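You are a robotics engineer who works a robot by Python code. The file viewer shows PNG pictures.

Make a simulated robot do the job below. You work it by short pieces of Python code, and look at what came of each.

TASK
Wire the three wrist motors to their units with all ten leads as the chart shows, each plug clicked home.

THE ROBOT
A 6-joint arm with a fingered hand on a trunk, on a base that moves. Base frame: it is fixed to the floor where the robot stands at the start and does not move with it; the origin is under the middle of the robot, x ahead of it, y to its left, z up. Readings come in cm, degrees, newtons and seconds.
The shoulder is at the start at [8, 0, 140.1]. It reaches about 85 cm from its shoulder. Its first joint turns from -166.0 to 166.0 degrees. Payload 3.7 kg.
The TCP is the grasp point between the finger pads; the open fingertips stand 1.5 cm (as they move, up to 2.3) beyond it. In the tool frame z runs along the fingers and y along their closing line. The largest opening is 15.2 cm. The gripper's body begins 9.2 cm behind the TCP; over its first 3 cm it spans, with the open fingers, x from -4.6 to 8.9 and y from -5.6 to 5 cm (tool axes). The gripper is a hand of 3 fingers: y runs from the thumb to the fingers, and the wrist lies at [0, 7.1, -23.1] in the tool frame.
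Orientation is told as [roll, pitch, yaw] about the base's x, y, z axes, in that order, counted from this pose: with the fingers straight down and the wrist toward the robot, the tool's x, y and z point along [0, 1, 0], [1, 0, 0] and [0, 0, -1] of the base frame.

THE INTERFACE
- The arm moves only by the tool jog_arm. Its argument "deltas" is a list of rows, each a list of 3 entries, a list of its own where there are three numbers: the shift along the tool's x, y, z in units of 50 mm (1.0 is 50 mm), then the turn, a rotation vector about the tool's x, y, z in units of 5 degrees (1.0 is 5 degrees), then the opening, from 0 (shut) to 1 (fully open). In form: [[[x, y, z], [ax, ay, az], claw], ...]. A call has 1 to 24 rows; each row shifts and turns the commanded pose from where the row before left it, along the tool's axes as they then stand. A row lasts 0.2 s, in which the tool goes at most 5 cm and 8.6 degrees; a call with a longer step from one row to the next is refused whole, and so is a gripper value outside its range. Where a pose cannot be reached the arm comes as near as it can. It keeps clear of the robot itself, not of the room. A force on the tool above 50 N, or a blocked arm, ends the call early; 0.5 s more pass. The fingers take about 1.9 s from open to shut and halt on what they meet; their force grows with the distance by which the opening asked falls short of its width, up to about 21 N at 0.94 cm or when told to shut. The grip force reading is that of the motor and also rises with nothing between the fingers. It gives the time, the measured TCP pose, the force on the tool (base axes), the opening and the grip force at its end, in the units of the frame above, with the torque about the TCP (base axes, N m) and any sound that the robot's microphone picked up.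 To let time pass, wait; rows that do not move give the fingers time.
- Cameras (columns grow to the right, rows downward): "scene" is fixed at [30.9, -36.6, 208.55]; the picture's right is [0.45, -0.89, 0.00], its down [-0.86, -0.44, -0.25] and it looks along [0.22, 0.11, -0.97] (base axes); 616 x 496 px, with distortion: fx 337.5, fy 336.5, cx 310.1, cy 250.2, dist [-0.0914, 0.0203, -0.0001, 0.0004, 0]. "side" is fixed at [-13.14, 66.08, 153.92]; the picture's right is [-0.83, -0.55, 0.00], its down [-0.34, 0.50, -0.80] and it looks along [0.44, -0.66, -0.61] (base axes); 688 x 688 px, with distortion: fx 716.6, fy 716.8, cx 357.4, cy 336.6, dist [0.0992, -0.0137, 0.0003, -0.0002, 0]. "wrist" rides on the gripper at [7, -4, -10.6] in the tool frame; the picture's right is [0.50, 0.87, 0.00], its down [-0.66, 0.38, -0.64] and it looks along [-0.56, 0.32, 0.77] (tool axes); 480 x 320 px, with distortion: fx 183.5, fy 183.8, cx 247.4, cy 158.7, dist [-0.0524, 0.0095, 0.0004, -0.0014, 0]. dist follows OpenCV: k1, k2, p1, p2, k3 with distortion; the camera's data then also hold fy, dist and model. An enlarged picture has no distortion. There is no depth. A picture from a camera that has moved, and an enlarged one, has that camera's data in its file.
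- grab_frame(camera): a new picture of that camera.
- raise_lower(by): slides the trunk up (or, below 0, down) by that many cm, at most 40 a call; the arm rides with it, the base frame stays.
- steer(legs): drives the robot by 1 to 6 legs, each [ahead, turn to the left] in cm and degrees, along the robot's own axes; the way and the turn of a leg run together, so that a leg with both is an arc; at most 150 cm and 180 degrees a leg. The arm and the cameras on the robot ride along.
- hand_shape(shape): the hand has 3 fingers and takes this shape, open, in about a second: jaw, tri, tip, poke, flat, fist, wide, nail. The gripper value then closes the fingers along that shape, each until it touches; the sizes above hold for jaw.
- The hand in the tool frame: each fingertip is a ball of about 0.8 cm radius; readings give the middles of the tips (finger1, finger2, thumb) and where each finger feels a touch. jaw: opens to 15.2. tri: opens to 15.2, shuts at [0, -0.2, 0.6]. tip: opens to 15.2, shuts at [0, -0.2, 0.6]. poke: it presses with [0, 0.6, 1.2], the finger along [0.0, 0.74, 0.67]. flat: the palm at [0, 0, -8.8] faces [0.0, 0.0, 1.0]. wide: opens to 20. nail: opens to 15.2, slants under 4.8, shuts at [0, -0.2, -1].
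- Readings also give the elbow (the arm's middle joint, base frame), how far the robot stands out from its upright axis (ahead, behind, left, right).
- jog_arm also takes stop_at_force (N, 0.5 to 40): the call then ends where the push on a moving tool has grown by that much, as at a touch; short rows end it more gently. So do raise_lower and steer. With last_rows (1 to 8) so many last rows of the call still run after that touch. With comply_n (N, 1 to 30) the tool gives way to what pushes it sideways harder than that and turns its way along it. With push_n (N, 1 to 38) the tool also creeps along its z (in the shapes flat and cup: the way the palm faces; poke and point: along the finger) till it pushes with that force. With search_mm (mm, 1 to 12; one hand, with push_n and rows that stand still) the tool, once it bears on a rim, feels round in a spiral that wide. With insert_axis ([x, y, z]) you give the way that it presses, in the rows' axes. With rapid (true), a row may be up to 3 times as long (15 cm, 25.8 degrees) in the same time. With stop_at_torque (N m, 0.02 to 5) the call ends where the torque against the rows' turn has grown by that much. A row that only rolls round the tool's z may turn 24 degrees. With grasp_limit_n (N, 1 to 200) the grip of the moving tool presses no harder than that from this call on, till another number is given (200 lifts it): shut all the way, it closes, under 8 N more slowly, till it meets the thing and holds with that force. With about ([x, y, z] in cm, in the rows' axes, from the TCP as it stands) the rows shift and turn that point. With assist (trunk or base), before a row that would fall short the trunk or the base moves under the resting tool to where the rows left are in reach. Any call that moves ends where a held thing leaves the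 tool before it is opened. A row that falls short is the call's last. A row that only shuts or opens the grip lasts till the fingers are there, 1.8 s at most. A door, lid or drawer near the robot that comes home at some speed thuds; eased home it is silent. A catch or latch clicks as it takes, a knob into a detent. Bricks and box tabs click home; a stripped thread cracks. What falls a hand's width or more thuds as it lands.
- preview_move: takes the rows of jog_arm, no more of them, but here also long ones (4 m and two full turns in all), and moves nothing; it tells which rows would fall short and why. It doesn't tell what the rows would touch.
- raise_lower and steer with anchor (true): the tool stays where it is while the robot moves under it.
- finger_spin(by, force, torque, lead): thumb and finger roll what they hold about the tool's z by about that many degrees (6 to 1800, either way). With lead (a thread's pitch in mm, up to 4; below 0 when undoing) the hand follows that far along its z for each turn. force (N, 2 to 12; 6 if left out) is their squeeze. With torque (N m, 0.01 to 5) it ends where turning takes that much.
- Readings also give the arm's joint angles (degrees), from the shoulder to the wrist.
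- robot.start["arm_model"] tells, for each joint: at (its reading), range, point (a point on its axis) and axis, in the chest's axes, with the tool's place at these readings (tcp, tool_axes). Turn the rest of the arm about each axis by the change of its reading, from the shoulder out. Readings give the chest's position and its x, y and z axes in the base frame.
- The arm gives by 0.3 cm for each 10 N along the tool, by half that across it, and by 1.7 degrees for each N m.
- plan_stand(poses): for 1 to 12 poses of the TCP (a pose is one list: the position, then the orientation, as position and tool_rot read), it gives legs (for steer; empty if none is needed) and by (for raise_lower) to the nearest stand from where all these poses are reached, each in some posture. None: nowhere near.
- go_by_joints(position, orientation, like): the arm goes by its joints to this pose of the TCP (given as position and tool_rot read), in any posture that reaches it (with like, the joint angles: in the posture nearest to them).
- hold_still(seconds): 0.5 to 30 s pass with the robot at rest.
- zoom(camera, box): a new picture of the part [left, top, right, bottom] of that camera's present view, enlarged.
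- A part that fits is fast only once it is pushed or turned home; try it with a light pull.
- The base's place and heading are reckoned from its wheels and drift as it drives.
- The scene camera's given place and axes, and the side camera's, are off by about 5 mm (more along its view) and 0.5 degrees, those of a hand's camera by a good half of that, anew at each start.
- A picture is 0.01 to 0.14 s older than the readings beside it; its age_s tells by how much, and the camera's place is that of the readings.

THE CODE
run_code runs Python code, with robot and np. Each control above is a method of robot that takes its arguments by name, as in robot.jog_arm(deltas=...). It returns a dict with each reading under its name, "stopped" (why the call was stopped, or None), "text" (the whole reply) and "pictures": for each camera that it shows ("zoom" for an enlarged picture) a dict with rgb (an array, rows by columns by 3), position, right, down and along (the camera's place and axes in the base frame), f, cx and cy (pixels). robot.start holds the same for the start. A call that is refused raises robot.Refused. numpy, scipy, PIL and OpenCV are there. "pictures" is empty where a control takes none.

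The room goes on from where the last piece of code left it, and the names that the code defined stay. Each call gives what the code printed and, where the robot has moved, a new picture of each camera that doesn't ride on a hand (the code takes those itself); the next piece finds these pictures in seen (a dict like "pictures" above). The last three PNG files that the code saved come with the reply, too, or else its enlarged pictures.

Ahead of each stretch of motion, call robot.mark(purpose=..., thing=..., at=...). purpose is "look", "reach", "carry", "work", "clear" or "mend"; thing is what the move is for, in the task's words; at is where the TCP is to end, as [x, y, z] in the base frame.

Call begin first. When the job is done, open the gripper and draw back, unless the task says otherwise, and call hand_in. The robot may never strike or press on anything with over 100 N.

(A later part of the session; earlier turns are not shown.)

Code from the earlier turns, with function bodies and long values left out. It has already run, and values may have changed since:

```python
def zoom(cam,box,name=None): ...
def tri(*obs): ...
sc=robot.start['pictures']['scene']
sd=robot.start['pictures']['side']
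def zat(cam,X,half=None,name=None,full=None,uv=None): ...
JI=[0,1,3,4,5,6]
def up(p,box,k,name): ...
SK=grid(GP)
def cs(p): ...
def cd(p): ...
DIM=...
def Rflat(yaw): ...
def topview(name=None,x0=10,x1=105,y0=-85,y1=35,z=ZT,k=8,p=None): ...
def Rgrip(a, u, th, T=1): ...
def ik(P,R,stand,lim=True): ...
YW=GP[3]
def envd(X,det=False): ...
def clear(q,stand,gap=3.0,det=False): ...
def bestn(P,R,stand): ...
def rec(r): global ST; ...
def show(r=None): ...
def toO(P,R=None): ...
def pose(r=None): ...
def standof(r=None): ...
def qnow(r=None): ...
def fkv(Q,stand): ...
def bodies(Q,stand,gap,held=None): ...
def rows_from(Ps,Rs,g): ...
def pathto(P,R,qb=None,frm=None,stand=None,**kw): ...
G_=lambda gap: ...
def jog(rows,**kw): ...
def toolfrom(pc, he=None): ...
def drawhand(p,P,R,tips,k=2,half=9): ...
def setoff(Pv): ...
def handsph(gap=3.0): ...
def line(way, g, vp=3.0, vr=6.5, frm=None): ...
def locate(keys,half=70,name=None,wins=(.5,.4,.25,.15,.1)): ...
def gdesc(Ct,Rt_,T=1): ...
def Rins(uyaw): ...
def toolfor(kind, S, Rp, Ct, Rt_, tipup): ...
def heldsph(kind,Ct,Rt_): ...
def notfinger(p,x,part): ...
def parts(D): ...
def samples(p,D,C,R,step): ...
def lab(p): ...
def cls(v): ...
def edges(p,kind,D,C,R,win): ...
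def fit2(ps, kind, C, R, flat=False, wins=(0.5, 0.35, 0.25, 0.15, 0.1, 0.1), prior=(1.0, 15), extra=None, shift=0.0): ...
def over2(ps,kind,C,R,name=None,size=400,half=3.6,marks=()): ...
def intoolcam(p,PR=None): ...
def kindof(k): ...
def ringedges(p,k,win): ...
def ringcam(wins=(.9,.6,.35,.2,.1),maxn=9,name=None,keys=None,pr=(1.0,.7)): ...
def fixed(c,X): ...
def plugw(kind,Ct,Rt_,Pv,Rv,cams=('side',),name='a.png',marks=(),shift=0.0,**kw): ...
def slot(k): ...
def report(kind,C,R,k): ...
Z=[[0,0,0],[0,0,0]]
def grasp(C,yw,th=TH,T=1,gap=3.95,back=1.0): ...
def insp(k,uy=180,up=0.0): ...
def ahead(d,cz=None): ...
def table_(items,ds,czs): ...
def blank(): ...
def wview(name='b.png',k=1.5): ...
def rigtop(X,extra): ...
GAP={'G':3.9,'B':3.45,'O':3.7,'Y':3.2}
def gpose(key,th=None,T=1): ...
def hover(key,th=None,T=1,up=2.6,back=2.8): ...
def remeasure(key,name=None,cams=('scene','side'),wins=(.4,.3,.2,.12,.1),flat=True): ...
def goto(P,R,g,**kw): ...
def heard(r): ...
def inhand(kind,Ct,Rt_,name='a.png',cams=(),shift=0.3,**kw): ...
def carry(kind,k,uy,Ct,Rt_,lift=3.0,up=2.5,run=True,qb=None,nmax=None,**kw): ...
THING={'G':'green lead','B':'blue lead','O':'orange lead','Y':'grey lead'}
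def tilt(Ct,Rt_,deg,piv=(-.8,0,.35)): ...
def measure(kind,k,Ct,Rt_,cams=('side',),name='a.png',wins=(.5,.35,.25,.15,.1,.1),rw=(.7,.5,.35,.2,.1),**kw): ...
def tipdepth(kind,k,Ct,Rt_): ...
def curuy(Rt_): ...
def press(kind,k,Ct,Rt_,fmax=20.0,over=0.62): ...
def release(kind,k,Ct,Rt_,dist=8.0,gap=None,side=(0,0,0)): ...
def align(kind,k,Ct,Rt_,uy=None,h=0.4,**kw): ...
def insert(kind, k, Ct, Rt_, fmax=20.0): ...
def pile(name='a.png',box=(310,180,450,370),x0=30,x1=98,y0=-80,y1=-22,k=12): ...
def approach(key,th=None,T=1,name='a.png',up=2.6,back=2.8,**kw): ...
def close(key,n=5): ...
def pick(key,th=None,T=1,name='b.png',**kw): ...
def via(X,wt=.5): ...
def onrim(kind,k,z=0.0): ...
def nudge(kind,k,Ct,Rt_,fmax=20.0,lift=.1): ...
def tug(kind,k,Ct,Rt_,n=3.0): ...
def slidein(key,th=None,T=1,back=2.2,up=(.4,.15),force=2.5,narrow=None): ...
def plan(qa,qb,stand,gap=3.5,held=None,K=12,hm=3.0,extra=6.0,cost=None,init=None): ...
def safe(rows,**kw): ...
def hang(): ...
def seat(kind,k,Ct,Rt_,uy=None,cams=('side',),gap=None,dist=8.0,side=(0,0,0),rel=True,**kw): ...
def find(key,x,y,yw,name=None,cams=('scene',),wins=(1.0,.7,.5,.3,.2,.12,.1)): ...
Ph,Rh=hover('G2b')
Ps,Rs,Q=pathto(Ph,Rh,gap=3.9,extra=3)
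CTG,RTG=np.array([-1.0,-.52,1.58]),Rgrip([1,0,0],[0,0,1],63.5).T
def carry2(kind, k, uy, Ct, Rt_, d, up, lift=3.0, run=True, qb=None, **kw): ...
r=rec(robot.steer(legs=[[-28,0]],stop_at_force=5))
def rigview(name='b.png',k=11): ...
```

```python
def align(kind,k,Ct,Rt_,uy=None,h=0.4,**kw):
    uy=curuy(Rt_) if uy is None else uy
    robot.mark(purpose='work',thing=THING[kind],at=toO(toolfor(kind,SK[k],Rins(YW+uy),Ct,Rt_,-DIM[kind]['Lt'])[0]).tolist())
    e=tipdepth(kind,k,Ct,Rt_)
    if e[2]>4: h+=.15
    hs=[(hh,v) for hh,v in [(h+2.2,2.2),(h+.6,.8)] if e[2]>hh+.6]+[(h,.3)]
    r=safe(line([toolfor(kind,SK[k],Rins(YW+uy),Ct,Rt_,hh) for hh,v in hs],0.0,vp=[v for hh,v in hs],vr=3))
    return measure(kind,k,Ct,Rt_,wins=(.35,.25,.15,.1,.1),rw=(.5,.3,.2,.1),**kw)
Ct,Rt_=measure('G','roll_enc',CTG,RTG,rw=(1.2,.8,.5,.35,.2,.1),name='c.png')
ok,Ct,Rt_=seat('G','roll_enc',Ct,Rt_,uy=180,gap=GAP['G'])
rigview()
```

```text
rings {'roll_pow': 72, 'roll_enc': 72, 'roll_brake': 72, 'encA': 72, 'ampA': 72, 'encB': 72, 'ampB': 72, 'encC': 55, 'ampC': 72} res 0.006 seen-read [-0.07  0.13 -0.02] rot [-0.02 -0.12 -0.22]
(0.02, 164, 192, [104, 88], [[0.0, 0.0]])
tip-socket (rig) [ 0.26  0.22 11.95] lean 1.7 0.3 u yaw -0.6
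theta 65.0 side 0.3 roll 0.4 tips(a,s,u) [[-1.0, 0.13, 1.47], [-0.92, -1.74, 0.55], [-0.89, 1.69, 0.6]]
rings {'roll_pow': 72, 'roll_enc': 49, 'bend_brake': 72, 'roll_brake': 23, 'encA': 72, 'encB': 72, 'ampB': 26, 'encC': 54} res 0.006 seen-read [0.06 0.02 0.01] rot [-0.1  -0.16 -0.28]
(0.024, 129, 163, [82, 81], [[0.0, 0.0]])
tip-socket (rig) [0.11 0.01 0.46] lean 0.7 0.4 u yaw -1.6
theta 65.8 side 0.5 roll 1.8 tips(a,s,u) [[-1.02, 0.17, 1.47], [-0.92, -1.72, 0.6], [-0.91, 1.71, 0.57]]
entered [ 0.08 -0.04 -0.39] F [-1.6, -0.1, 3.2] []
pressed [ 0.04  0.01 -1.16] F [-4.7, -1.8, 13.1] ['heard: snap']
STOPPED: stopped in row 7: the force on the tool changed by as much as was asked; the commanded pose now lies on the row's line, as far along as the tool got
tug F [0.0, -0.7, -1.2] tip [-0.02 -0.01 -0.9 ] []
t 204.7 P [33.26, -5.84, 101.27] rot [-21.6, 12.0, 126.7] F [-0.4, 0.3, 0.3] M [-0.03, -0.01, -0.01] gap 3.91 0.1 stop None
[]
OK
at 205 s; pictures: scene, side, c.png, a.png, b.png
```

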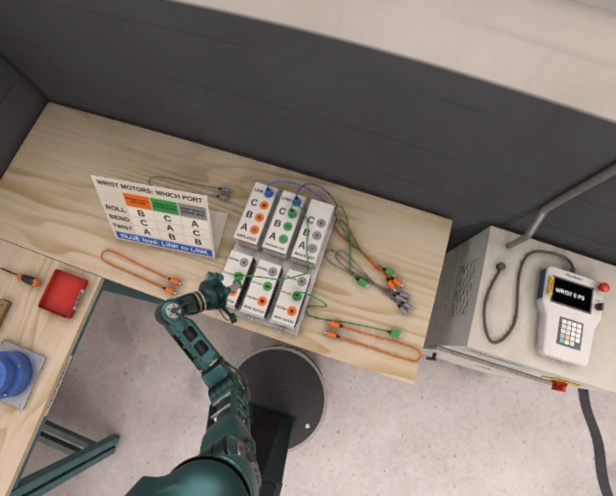

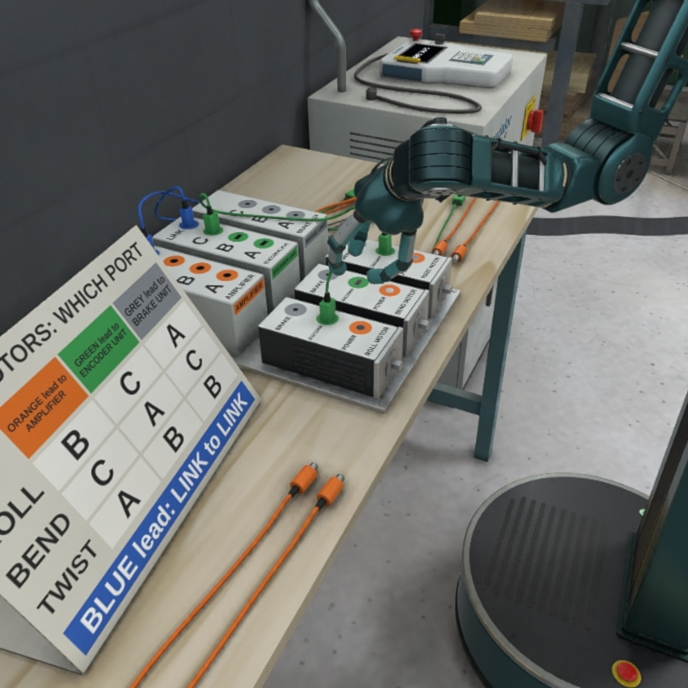

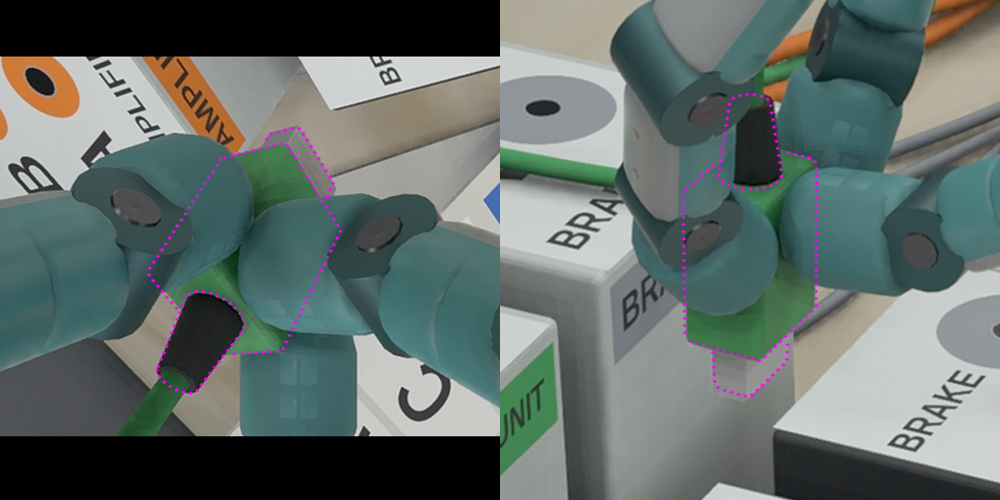

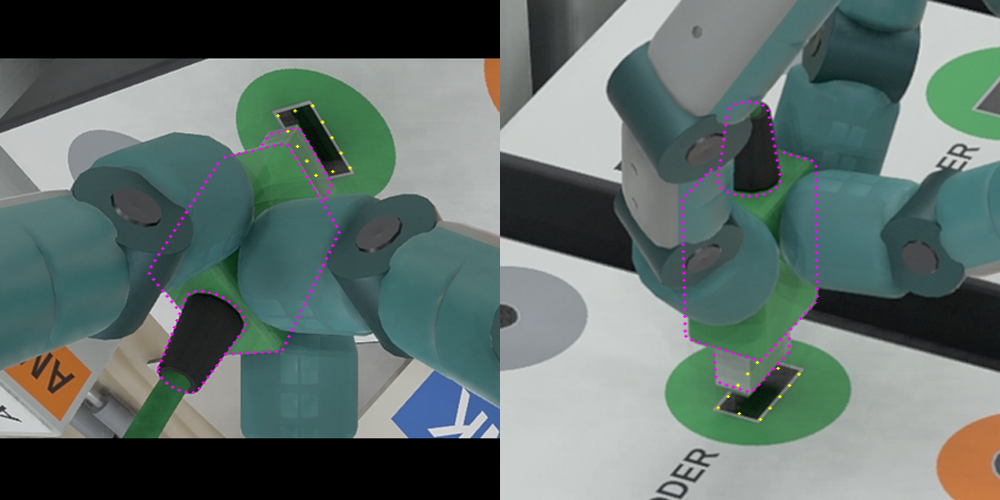

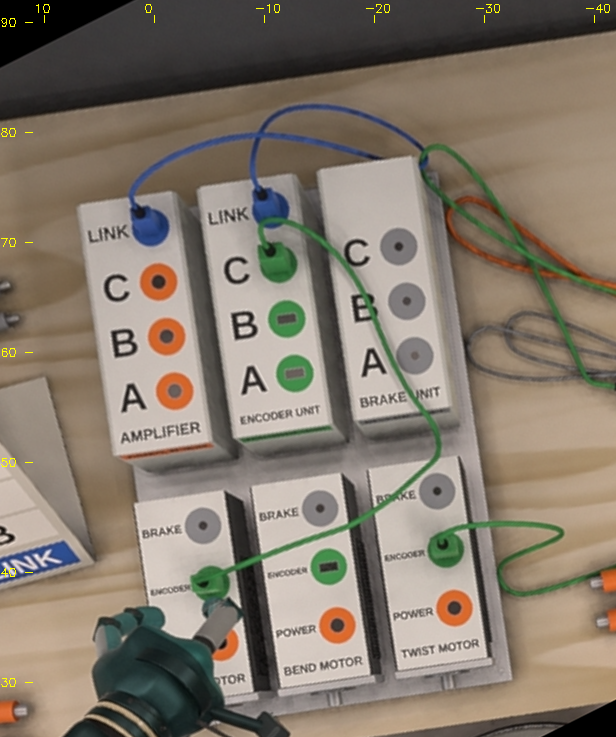

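```python
find('G3a',47,-64.2,-76,'a.png')
for d in (0,6,12): print(d,bestn(*gpose('G3a'),ahead(d)),bestn(*insp('encB'),ahead(d)),bestn(*insp('encB',up=9),ahead(d))[0])
pile('b.png',x0=28,x1=85,k=11)
```

```text
G3a moved [-0.22  0.3   0.  ] yaw -76.0 -> -77.3 (0.006, 165, 180, [180], [])
0 (np.float64(27.45329473305189), array([ 34.41,  18.56,   0.  ,  43.45,  -5.79, -16.75, 101.63])) (np.float64(22.745769190523035), array([-19.73,  41.19,   0.  ,  38.75, -56.91, -63.2 , -69.79])) 38.370641306764455
6 (np.float64(40.614168290071035), array([ 40.71,   7.72,   0.  ,  59.74,   7.43, -22.33,  84.76])) (np.float64(42.53632744590513), array([-22.33,  26.52,   0.  ,  65.83, -53.18, -72.46, -79.16])) 30.804546123333438
12 (np.float64(40.61418168326023), array([ 49.16,  -0.24,   0.  ,  69.69,  20.3 , -26.17,  67.28])) (np.float64(36.134150253104664), array([-25.66,  16.02,   0.  ,  82.56, -52.74, -78.87, -82.23])) 24.688616822325457
at 205 s; pictures: a.png, b.png
```

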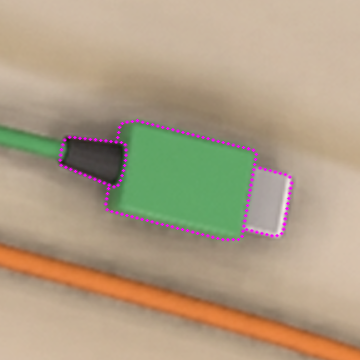

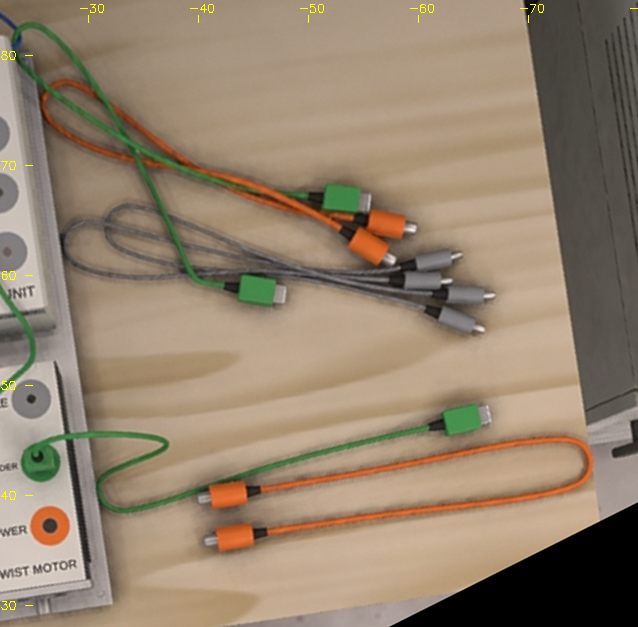

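```python
ARCH=[np.r_[42.5,-31,98,5.0],np.r_[43,-37,94,4.0],np.r_[77,-8,99,5],np.r_[79,-16,97,5],np.r_[80,-24,92,5],np.r_[41,-9,99,3.5],np.r_[43,-15,96,3],np.r_[71,-13,99,3.5]]
Ph,Rh=hover('G3a'); Ps,Rs,Q=pathto(Ph,Rh,gap=3.9,extra=3); print(np.c_[Ps,Q[:,JI]][::3].round())
rows=rows_from(Ps,Rs,G_(GAP['G'])); robot.mark(purpose='reach',thing='green lead',at=toO(gpose('G3a')[0]).tolist())
r=safe(rows); show(); print(qnow(),Q[-1]); remeasure('G3a','a.png',cams=('wrist',),wins=(.6,.4,.3,.2,.12,.1))
Ct,Rt_=pick('G3a')
```

```text
rows 37 len 66 arm clr 14.1 hand clr 2.6 margin 6.9 zmax 107 q [ -52.   12.    0.   99.  -59. -107.  -78.] [ 31.  11.   0.  61.  -9. -28. 107.]
[[  34.   -5.  102.  -52.   12.   99.  -59. -107.  -78.]
 [  36.   -9.  103.  -48.    7.  107.  -58. -108.  -66.]
 [  39.  -13.  104.  -42.    2.  113.  -56. -108.  -51.]
 [  41.  -18.  105.  -35.   -1.  117.  -52. -108.  -35.]
 [  43.  -23.  106.  -27.   -2.  118.  -47. -107.  -18.]
 [  45.  -28.  107.  -19.   -2.  119.  -41. -104.   -3.]
 [  47.  -32.  107.  -12.   -2.  117.  -34. -100.   13.]
 [  48.  -37.  106.   -5.   -1.  114.  -27.  -95.   29.]
 [  49.  -42.  104.    2.    0.  108.  -22.  -87.   46.]
 [  49.  -46.  101.    9.    2.  100.  -18.  -74.   62.]
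 [  48.  -51.   97.   16.    4.   89.  -15.  -60.   77.]
 [  47.  -56.   92.   23.    7.   76.  -12.  -45.   92.]
 [  46.  -60.   88.   30.   11.   63.  -10.  -29.  106.]]
t 213.0 P [45.06, -60.93, 87.29] rot [51.1, -24.2, -149.1] F [0.1, -0.6, -0.5] M [-0.01, -0.01, -0.03] gap 3.91 0.0 stop None
[ 30.7  11.4   0.   61.1  -9.5 -27.5 107.1] [ 30.6   11.41   0.    60.99  -9.49 -27.52 107.19]
G3a moved [0.25 0.12 0.  ] yaw -77.3 -> -77.5 (0.015, 116, 123, [123], [])
STOPPED: stopped in row 14: the force on the tool changed by as much as was asked; the commanded pose now lies on the row's line, as far along as the tool got
at [0.02 0.07 0.03] F [-0.2, -0.4, -0.1]
G3a moved [0.09 0.   0.  ] yaw -77.5 -> -77.2 (0.015, 140, 157, [157], [])
rel [ 0.   -0.01  0.03]
gap 1.93 14.6 F [-0.09, 0.0, 0.2] [[-0.74, -0.42, 0.8], [-1.47, 0.46, 0.65], [-0.4, -1.48, 0.5]] [[-0.38, -0.2, -0.14], [-1.68, 0.95, 0.67], [0.04, -1.87, 0.51]]
in hand [-0.97 -0.57  1.61] (0.011, 105, 108, [108], []) theta 56.5 side -2.1 roll 0.3 tips(a,s,u) [[-1.08, 0.02, 1.54], [-0.77, -1.64, 0.65], [-0.74, 1.66, 0.78]]
at 218 s; pictures: scene, side, a.png, b.png
```

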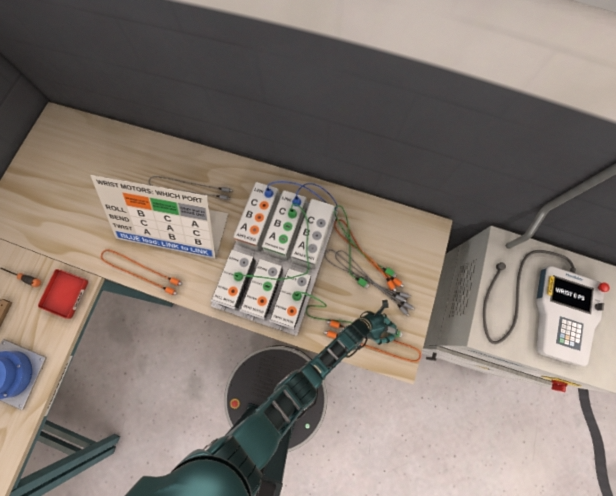

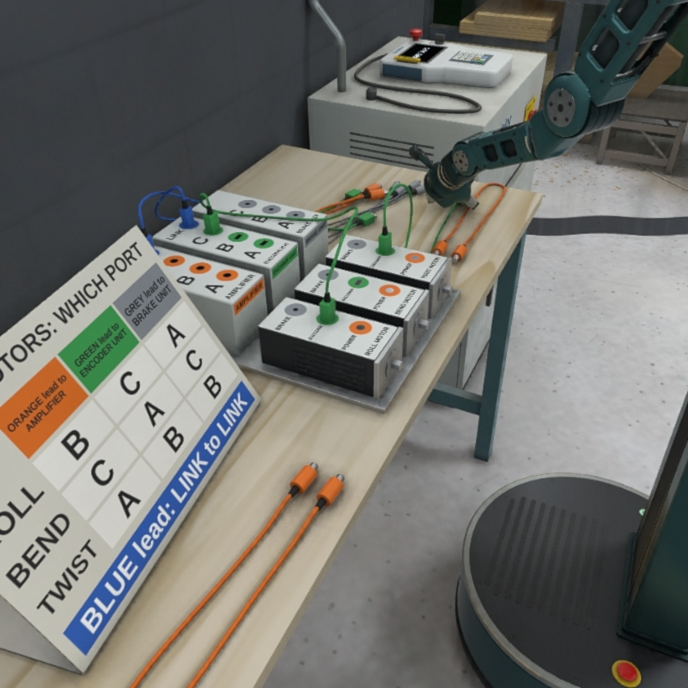

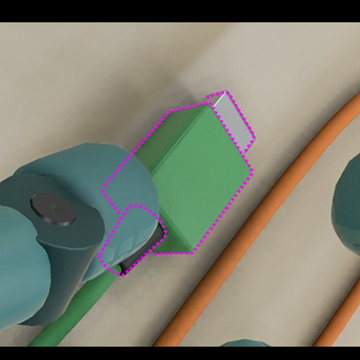

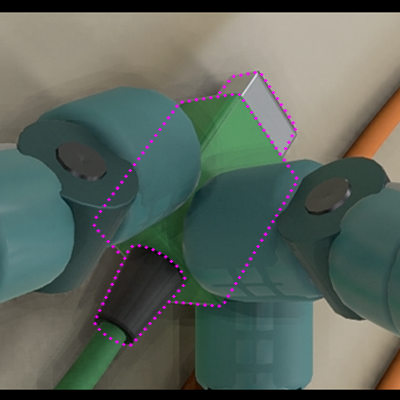

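```python
ARCH+=[np.r_[44,-18,98,4],np.r_[50,-25,96,3]]
robot.mark(purpose='carry',thing='green lead',at=toO(insp('encB',up=-1)[0]).tolist())
P_,R_=pose(); r=jog(line([(P_+[0,0,.8],R_),(P_+[0,0,3.5],R_)],0.0,vp=[.8,1.4])); show(); print(r.get('touch'),r['fingertips'])
Ct,Rt_=inhand('G',Ct,Rt_,name='a.png')
rows=carry('G','encB',180,Ct,Rt_,lift=0,up=2.2,run=False)
```

```text
t 219.4 P [46.03, -63.43, 88.07] rot [51.1, -24.0, -149.0] F [0.4, -0.3, -0.9] M [0.01, -0.01, 0.01] gap 1.85 14.9 stop None
[[-0.68, -0.4, 0.71], [-1.39, 0.49, 0.59], [-0.31, -1.47, 0.46]] [[-0.47, -0.15, -0.07], [-1.68, 0.95, 0.67], [-0.04, -2.0, 0.49]]
in hand [-1.01 -0.57  1.72] (0.01, 103, 111, [111], []) theta 57.2 side -2.3 roll 0.5 tips(a,s,u) [[-1.14, -0.03, 1.54], [-0.85, -1.61, 0.73], [-0.9, 1.77, 0.76]]
rows 36 len 59 arm clr 9.6 hand clr 2.1 margin 35.3 zmax 100 q [ 34.  14.   0.  59.  -4. -27. 100.] [-20.  32.   0.  56. -57. -64. -70.]
[[ 47. -63.  88.  34.  14.  59.  -4. -27. 100.]
 [ 49. -62.  89.  31.  15.  58.  -8. -30.  95.]
 [ 51. -60.  90.  27.  17.  56. -13. -34.  89.]
 [ 53. -58.  91.  23.  18.  55. -17. -38.  83.]
 [ 55. -55.  92.  20.  20.  53. -22. -42.  75.]
 [ 57. -53.  93.  17.  21.  52. -26. -46.  67.]
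 [ 59. -51.  95.  14.  23.  51. -30. -50.  59.]
 [ 61. -48.  96.  11.  24.  51. -34. -54.  50.]
 [ 62. -45.  97.   8.  24.  52. -38. -57.  40.]
 [ 63. -42.  97.   6.  25.  53. -42. -60.  31.]
 [ 64. -39.  98.   3.  25.  54. -46. -62.  20.]
 [ 65. -36.  98.   0.  24.  56. -50. -64.  10.]
 [ 65. -32.  99.  -3.  25.  58. -53. -66.  -2.]
 [ 65. -29. 100.  -6.  25.  60. -55. -67. -14.]
 [ 65. -25. 100.  -9.  26.  61. -57. -68. -26.]
 [ 64. -21. 100. -12.  28.  61. -58. -68. -39.]
 [ 63. -18. 100. -15.  29.  61. -59. -67. -51.]
 [ 62. -15. 100. -18.  31.  58. -58. -65. -63.]
 [ 61. -13.  99. -20.  32.  56. -57. -64. -70.]]
at 219 s; pictures: scene, side, a.png
```

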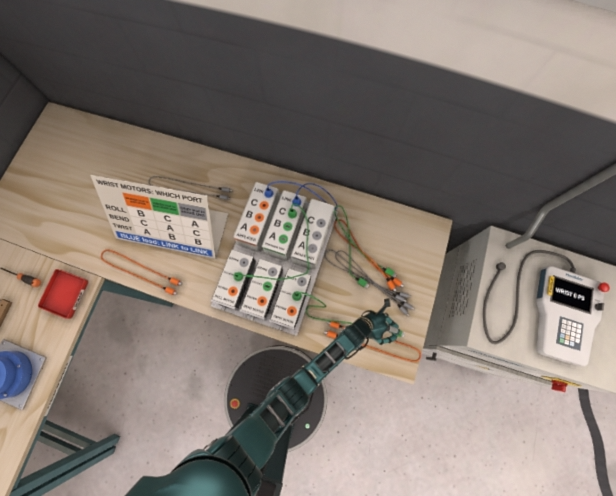

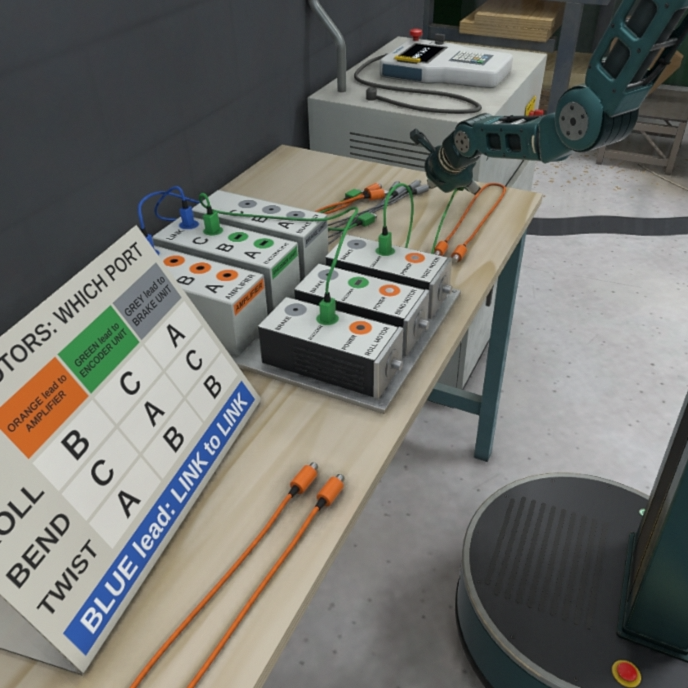

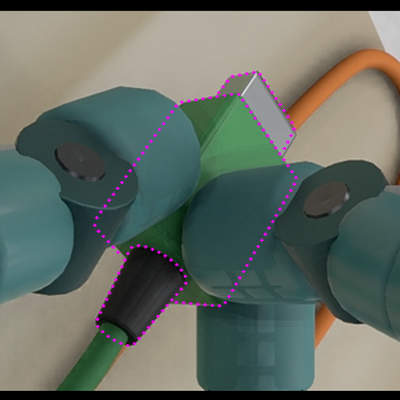

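```python
rows=carry('G','encB',180,Ct,Rt_,lift=0,up=2.2,cost=via([58,-38,106],1.2))
Ct,Rt_=measure('G','encB',Ct,Rt_,name='c.png'); wview('b.png')
```

```text
rows 36 len 60 arm clr 12.8 hand clr 2.1 margin 39.4 zmax 106 q [ 34.  14.   0.  59.  -4. -27. 100.] [-20.  32.   0.  56. -57. -64. -70.]
t 227.7 P [60.29, -12.79, 98.54] rot [-29.9, 13.6, 124.5] F [0.5, -0.1, -0.4] M [0.03, 0.0, 0.01] gap 1.94 20.9 stop None
[[-0.43, -0.55, 0.8], [-1.38, 0.51, 0.53], [-0.24, -1.48, 0.43]] [[-0.32, -0.09, 0.17], [-1.62, 0.99, 0.52], [0.0, -1.88, 0.46]] []
rings {'encA': 72, 'encB': 72, 'brkC': 49, 'encC': 38, 'ampA': 37, 'encL': 31, 'ampC': 38} res 0.007 seen-read [-0.08 -0.17  0.1 ] rot [ 0.12 -0.21 -0.29]
(0.014, 156, 189, [106, 83], [[0.0, 0.0]])
tip-socket (rig) [ 0.09 -0.14  2.17] lean 1.1 -0.1 u yaw -1.3
theta 58.4 side -2.4 roll 1.3 tips(a,s,u) [[-0.82, -0.01, 1.48], [-0.9, -1.61, 0.84], [-0.83, 1.69, 0.77]]
at 228 s; pictures: scene, side, c.png, b.png
```

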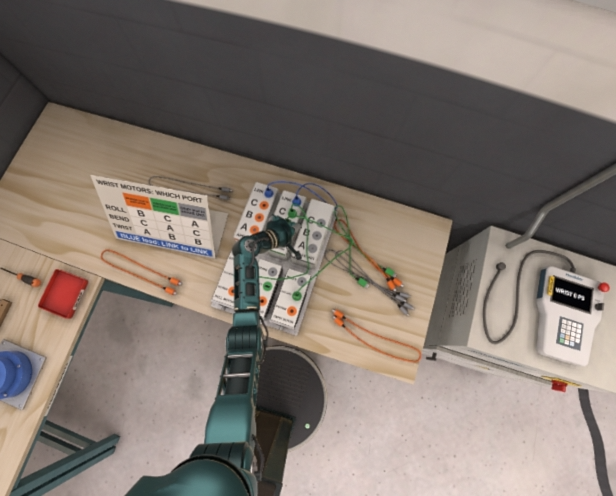

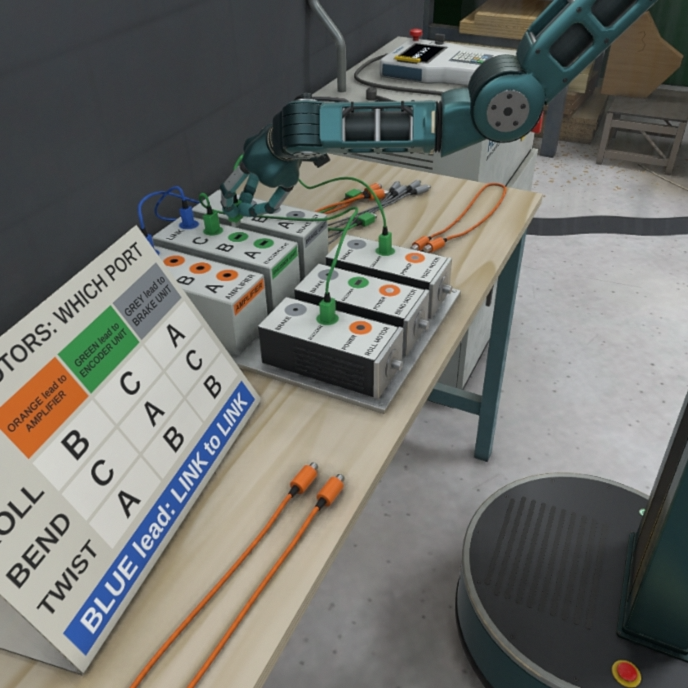

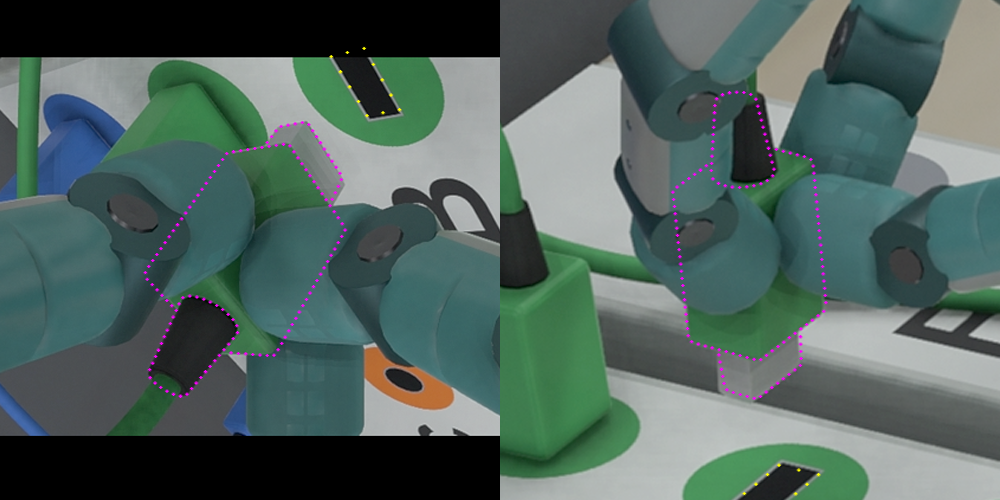

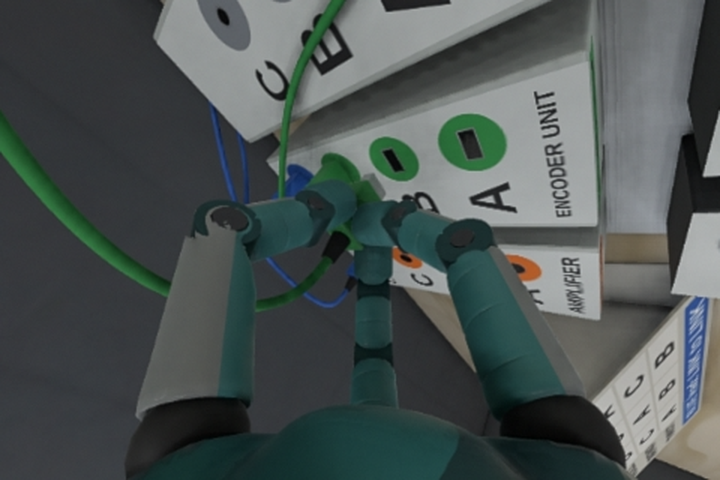

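```python
def tug(kind,k,Ct,Rt_):
    P_,R_=pose(); f=max(0,ST['force'][2]); d=f/17
    way=([(P_+[0,0,d],R_)] if d>.1 else [])+[(P_+[0,0,d+.4],R_)]
    r=jog(line(way,0.0,vp=[.3,.15][-len(way):])+[Z+[0.0]]*2)
    F=r.get('mean force',r['force']); e=tipdepth(kind,k,Ct,Rt_); print('tug F',F,'tip',e,heard(r))
    if F[2]>-1.5 and e[2]<-DIM[kind]['Lt']+.3 and d>.1: return tug(kind,k,Ct,Rt_)
    return F[2]<=-1.5 and e[2]<-DIM[kind]['Lt']+.38
ok,Ct,Rt_=seat('G','encB',Ct,Rt_,uy=180,gap=GAP['G'])
pile('b.png',box=(270,165,450,380),y1=8,x0=28,k=10)
```

```text
rings {'encA': 72, 'encB': 57, 'brkC': 52, 'encC': 28, 'ampA': 12, 'ampB': 34, 'encL': 32, 'ampC': 39, 'ampL': 22} res 0.006 seen-read [ 0.01  0.07 -0.04] rot [ 0.02 -0.17 -0.24]
(0.018, 145, 174, [85, 89], [[0.0, 0.0]])
tip-socket (rig) [-0.02  0.14  0.38] lean 0.4 1.7 u yaw 0.4
theta 58.8 side -0.9 roll 0.8 tips(a,s,u) [[-0.83, -0.04, 1.42], [-0.86, -1.63, 0.76], [-0.87, 1.66, 0.72]]
entered [-0.06  0.13 -0.33] F [-0.5, 0.6, 3.2] []
pressed [ 0.09  0.05 -0.99] F [-3.1, -0.8, 12.1] ['heard: snap']
tug F [1.5, 2.38, -2.48] tip [-0.01 -0.08 -0.87] []
t 238.6 P [57.24, -13.7, 104.27] rot [-21.3, 9.5, 127.5] F [0.2, -0.4, -0.5] M [0.04, 0.0, 0.0] gap 3.96 0.0 stop None
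[]
OK
at 239 s; pictures: scene, side, a.png, b.png
```

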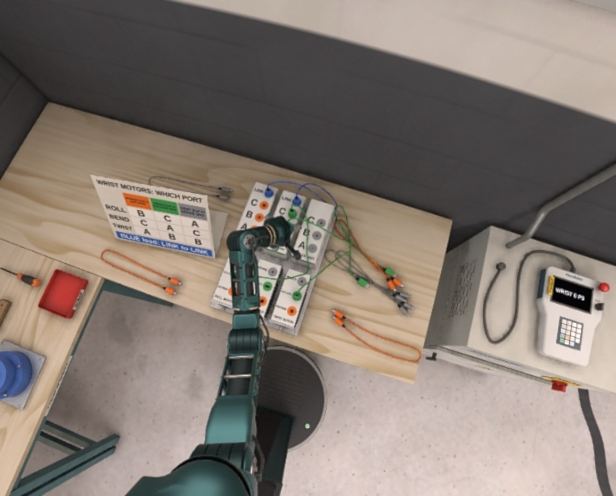

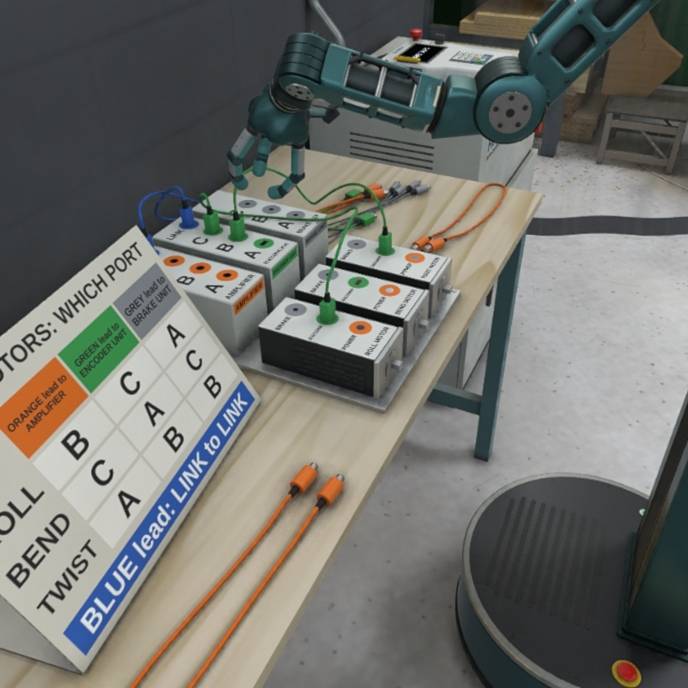

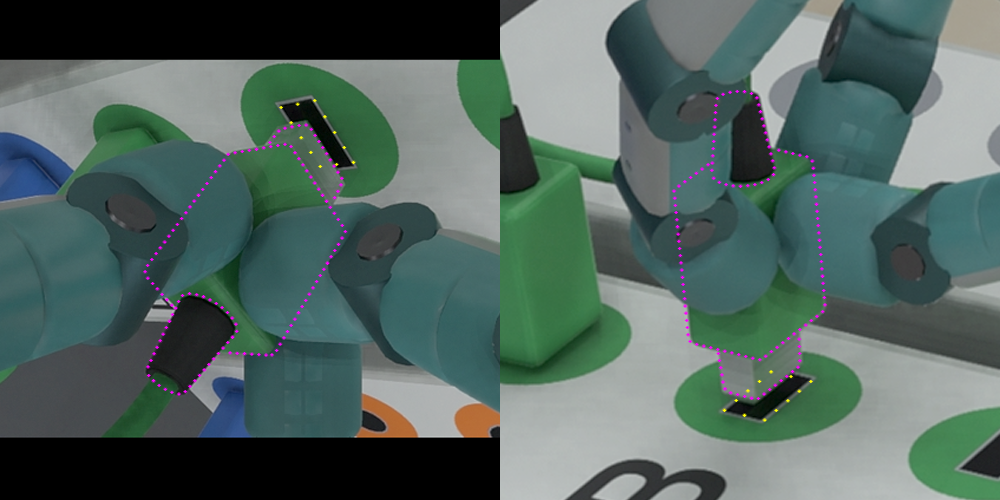

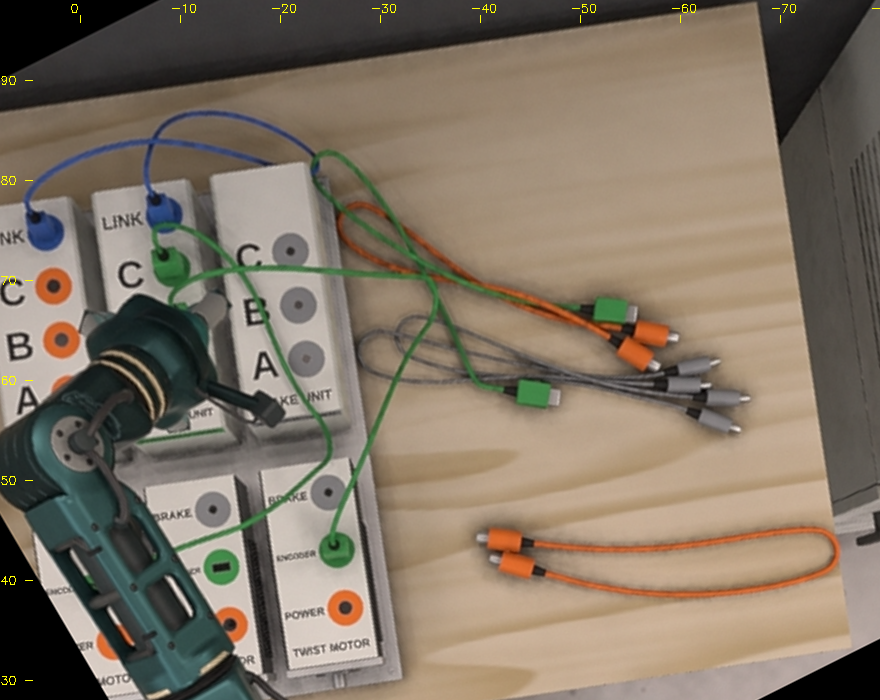

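```python
za=zat('scene',np.array([66,-45,83.]),full=cs(sc)); up(za,(0,0,616,480),1.8,'a.png')
zc=zat('side',np.array([64,-44,86.]),full=cd(sd)); up(zc,(0,140,688,520),1.6,'b.png'); wview('c.png')
```

```text
at 239 s; pictures: a.png, b.png, c.png
```

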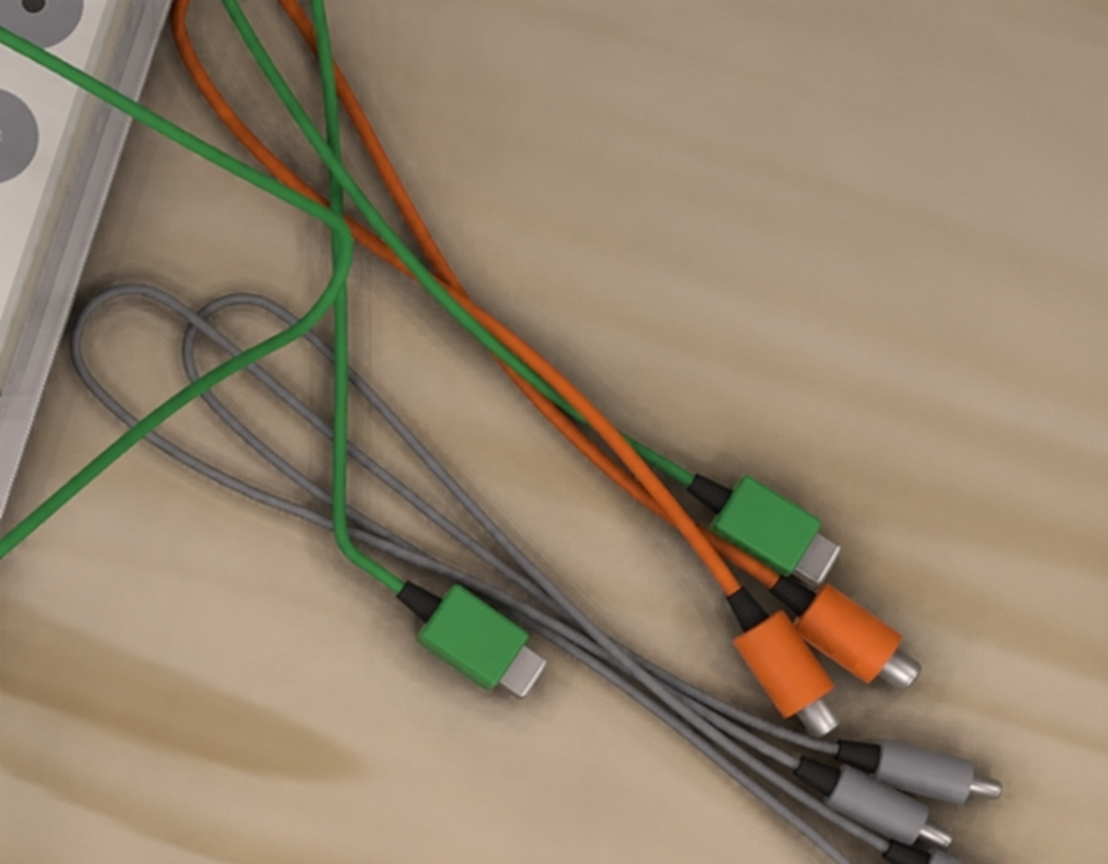

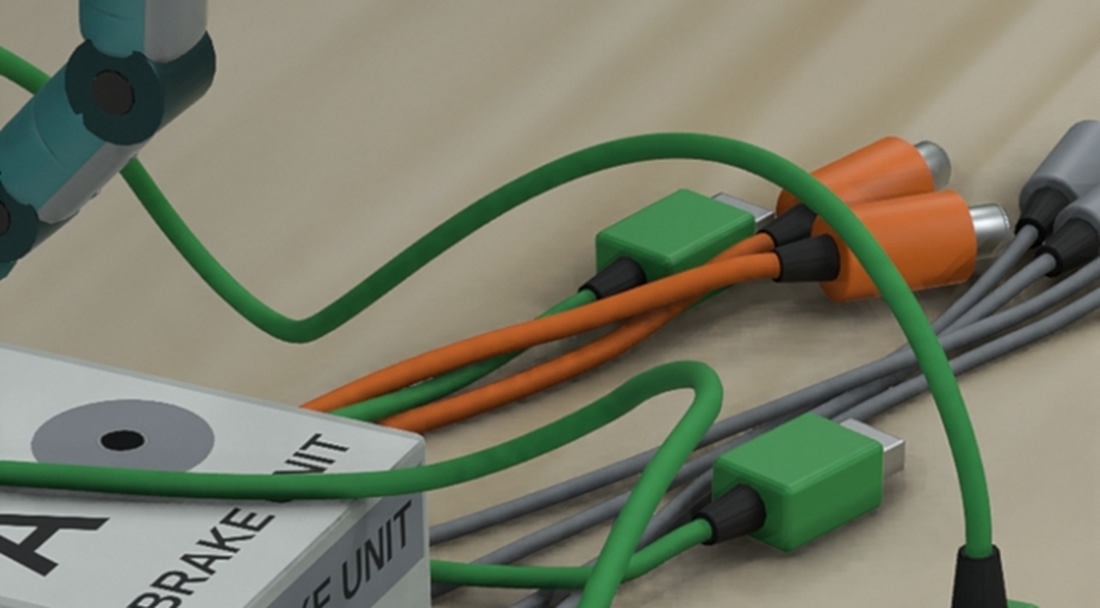

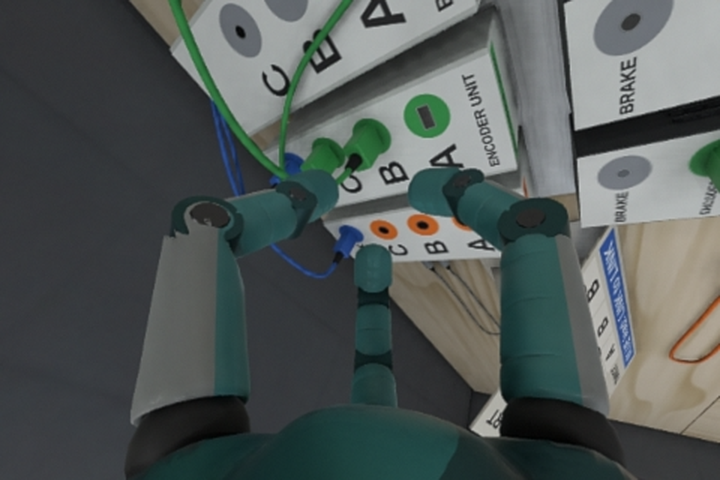

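```python
find('G1a',58.6,-45.2,-100,'a.png',cams=('scene','side')); find('G1b',67,-52.8,-97,'b.png',cams=('scene','side'))
s_=cs(za); d_=cd(zc); print('G3 tip',tri((s_,(345/1.8,235/1.8)),(d_,(300/1.6,140+330/1.6))))
for key in ('G1a','G1b'):
  for th in (55,47,42):
    for d in (0,8):
        m,q=bestn(*gpose(key,th),ahead(d)); print(key,th,d,int(m),None if q is None else (q[JI].round(),clear(q,ahead(d),3.9,True),fkv(q,ahead(d))[4][0].round()))
for d in (0,8): print(bestn(*insp('encA'),ahead(d)),bestn(*insp('bend_enc'),ahead(d)))
```

```text
G1a moved [-0.02 -0.15  0.  ] yaw -100.0 -> -98.9 (0.02, 292, 334, [177, 157], [[0.0, 0.0]])
G1b moved [-0.18 -0.2   0.  ] yaw -97.0 -> -96.6 (0.015, 219, 277, [177, 100], [[0.0, 0.0]])
G3 tip (array([ 66.6 , -35.98,  89.  ]), [1.61, 1.61])
G1a 55 0 -99 None
G1a 55 8 -99 None
G1a 47 0 -99 None
G1a 47 8 -99 None
G1a 42 0 -99 None
G1a 42 8 -99 None
G1b 55 0 -99 None
G1b 55 8 -99 None
G1b 47 0 -99 None
G1b 47 8 -99 None
G1b 42 0 -99 None
G1b 42 8 -99 None
(np.float64(44.04880286830901), array([-22.1 ,  29.06,   0.  ,  61.06, -53.73, -70.95, -77.42])) (np.float64(29.26019995171798), array([-35.78,   1.5 ,   0.  ,  94.96, -55.1 , -85.74, -74.55]))
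(np.float64(35.31005103944278), array([-26.58,  14.84,   0.  ,  83.9 , -52.96, -79.69, -81.81])) (np.float64(20.01310567015338), array([-46.68,  -8.62,   0.  , 105.61, -56.34, -94.99, -68.89]))
at 239 s; pictures: a.png, b.png
```

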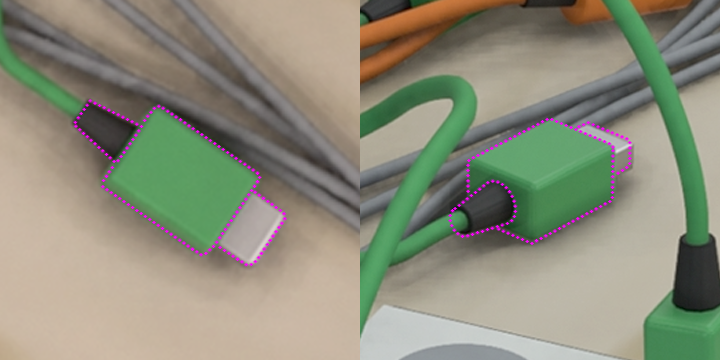

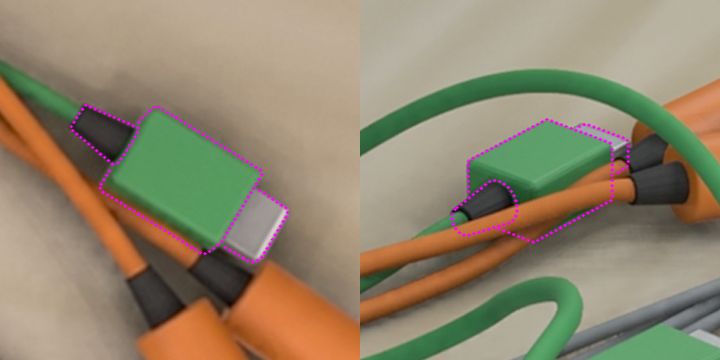

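```python
for key in ('G1a','G1b'):
  for th in (55,44):
    for d,cz in [(12,147.7),(16,147.7),(22,147.7),(28,147.7),(8,140),(16,140)]:
        m,q=bestn(*gpose(key,th),ahead(d,cz)); print(key,th,d,cz,int(m),None if q is None else (q[JI].round().tolist(),clear(q,ahead(d,cz),3.9,True),fkv(q,ahead(d,cz))[4][0].round()))
for d in (16,22,28): print(d,bestn(*insp('encA'),ahead(d)),bestn(*insp('encA',up=8),ahead(d))[0])
```

```text
G1a 55 12 147.7 -99 None
G1a 55 16 147.7 7 ([5.0, 18.0, 44.0, 126.0, 45.0, 2.0], {'table': (0.0, 17), 'units': (0.6, 33)}, array([ 55., -27., 101.]))
G1a 55 22 147.7 6 ([6.0, 5.0, 63.0, 131.0, 49.0, -6.0], {'table': (0.0, 17), 'units': (0.6, 33)}, array([ 55., -27., 101.]))
G1a 55 28 147.7 6 ([7.0, -5.0, 75.0, 132.0, 49.0, -8.0], {'table': (0.0, 17), 'units': (0.6, 33)}, array([ 55., -27., 101.]))
G1a 55 8 140 1 ([4.0, 29.0, 45.0, -46.0, -54.0, 171.0], {'table': (0.0, 17), 'units': (0.6, 33)}, array([ 55., -27., 101.]))
G1a 55 16 140 7 ([5.0, 11.0, 73.0, -41.0, -61.0, 161.0], {'table': (0.0, 17), 'units': (0.6, 33)}, array([ 55., -27., 101.]))
G1a 44 12 147.7 14 ([9.0, 22.0, 45.0, 143.0, 41.0, -10.0], {'table': (0.0, 17)}, array([ 55., -31., 104.]))
G1a 44 16 147.7 10 ([10.0, 13.0, 60.0, 147.0, 45.0, -16.0], {'table': (0.0, 17)}, array([ 55., -31., 104.]))
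G1a 44 22 147.7 12 ([13.0, 2.0, 74.0, -30.0, -47.0, 159.0], {'table': (0.1, 17)}, array([ 55., -31., 104.]))
G1a 44 28 147.7 17 ([16.0, -8.0, 85.0, -28.0, -46.0, 155.0], {'table': (0.1, 17)}, array([ 55., -31., 104.]))
G1a 44 8 140 13 ([9.0, 24.0, 60.0, -29.0, -55.0, 159.0], {'table': (0.1, 17)}, array([ 55., -31., 104.]))
G1a 44 16 140 17 ([10.0, 9.0, 83.0, -26.0, -61.0, 152.0], {'table': (0.1, 17)}, array([ 55., -31., 104.]))
G1b 55 12 147.7 -99 None
G1b 55 16 147.7 -99 None
G1b 55 22 147.7 18 ([19.0, 24.0, 34.0, 125.0, 32.0, -6.0], {'table': (0.0, 17)}, array([ 63., -35., 101.]))
G1b 55 28 147.7 18 ([22.0, 9.0, 57.0, 136.0, 35.0, -22.0], {'table': (0.0, 17)}, array([ 63., -35., 101.]))
G1b 55 8 140 -99 None
G1b 55 16 140 16 ([16.0, 27.0, 48.0, -40.0, -45.0, 156.0], {'table': (0.0, 17)}, array([ 63., -35., 101.]))
G1b 44 12 147.7 -99 None
G1b 44 16 147.7 -99 None
G1b 44 22 147.7 26 ([24.0, 19.0, 50.0, -25.0, -34.0, 146.0], {'table': (0.1, 17)}, array([ 62., -38., 104.]))
G1b 44 28 147.7 32 ([29.0, 8.0, 67.0, -18.0, -38.0, 136.0], {'table': (0.1, 17)}, array([ 62., -38., 104.]))
G1b 44 8 140 -99 None
G1b 44 16 140 29 ([21.0, 25.0, 58.0, -21.0, -49.0, 142.0], {'table': (0.1, 17)}, array([ 62., -38., 104.]))
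16 (np.float64(27.830995691167317), array([-33.09,   2.99,   0.  ,  99.69, -54.24, -87.17, -81.16])) 17.812288625414894
22 (np.float64(21.708703278229663), array([-40.13,  -5.04,   0.  , 108.59, -55.83, -93.29, -77.96])) 11.919033317646466
28 (np.float64(13.90402692084983), array([ -50.03,  -12.19,    0.  ,  115.29,  -57.4 , -101.1 ,  -72.24])) 4.536365190389674
at 239 s; pictures: none, as the robot has not moved
```

```python
ARCH=[np.r_[45,-27,98,4.0],np.r_[53,-29,98,3.5],np.r_[60,-31,96,2.5],np.r_[66,-33,94,2.5],np.r_[66,-24,98,2.5],np.r_[65,-16,100,3],np.r_[77,-8,99,5],np.r_[79,-16,97,5],np.r_[80,-24,92,5],np.r_[41,-9,99,3.5],np.r_[44,-17,98,3.5],np.r_[50,-25,96,3],np.r_[71,-13,99,3.5]]
def negq(P,R,stand):
    o=[q for q in ik(P,R,stand) if q[5]<0 and q[1]+q[3]*.43>0]; return o[0] if o else None
def hv(): return Rflat(standof()[2])[:,0]
def sweep(q,d,gap=3.9,held=None):
    o=[]
    for t in np.linspace(0,d,12):
        P,R,X,rad,loc=bodies(q[None],ahead(t),gap,held); o.append(((envd(X[0])-rad).min(),(rigtop(X[0],0)-rad).min()))
    return np.min(o,0).round(1)
D_=23; Ph,Rh=hover('G1a',44,up=8,back=2.0); qb=negq(Ph,Rh,ahead(D_)); print(qb,sweep(qb,D_))
Ps,Rs,Q=pathto(Ph-hv()*D_,Rh,qb=qb,gap=3.9,extra=3); print(np.c_[Ps,Q[:,JI]][::4].round())
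```

```text
[  9.03  -2.62   0.    96.56 -26.39 -64.14 152.55] [ 6.9 -0.3]
rows 40 len 46 arm clr 14.9 hand clr 5.8 margin 19.5 zmax 105 q [-19.  32.   0.  74. -46. -79. -93.] [  9.  -3.   0.  97. -26. -64. 153.]
[[ 58. -13. 105. -19.  32.  74. -46. -79. -93.]
 [ 58. -16. 105. -17.  27.  81. -47. -83. -72.]
 [ 58. -20. 105. -15.  20.  88. -46. -88. -47.]
 [ 57. -24. 105. -14.  15.  92. -43. -91. -21.]
 [ 55. -28. 105. -12.  11.  96. -39. -91.   6.]
 [ 53. -33. 105. -11.   7.  97. -34. -89.  33.]
 [ 50. -37. 103.  -9.   4.  98. -30. -86.  59.]
 [ 46. -40. 101.  -6.   3.  98. -27. -81.  84.]
 [ 43. -43.  99.  -2.   1.  98. -26. -75. 109.]
 [ 39. -45.  96.   3.  -1.  97. -26. -69. 133.]
 [ 36. -47.  93.   9.  -3.  97. -26. -64. 153.]]
at 239 s; pictures: none, as the robot has not moved
```

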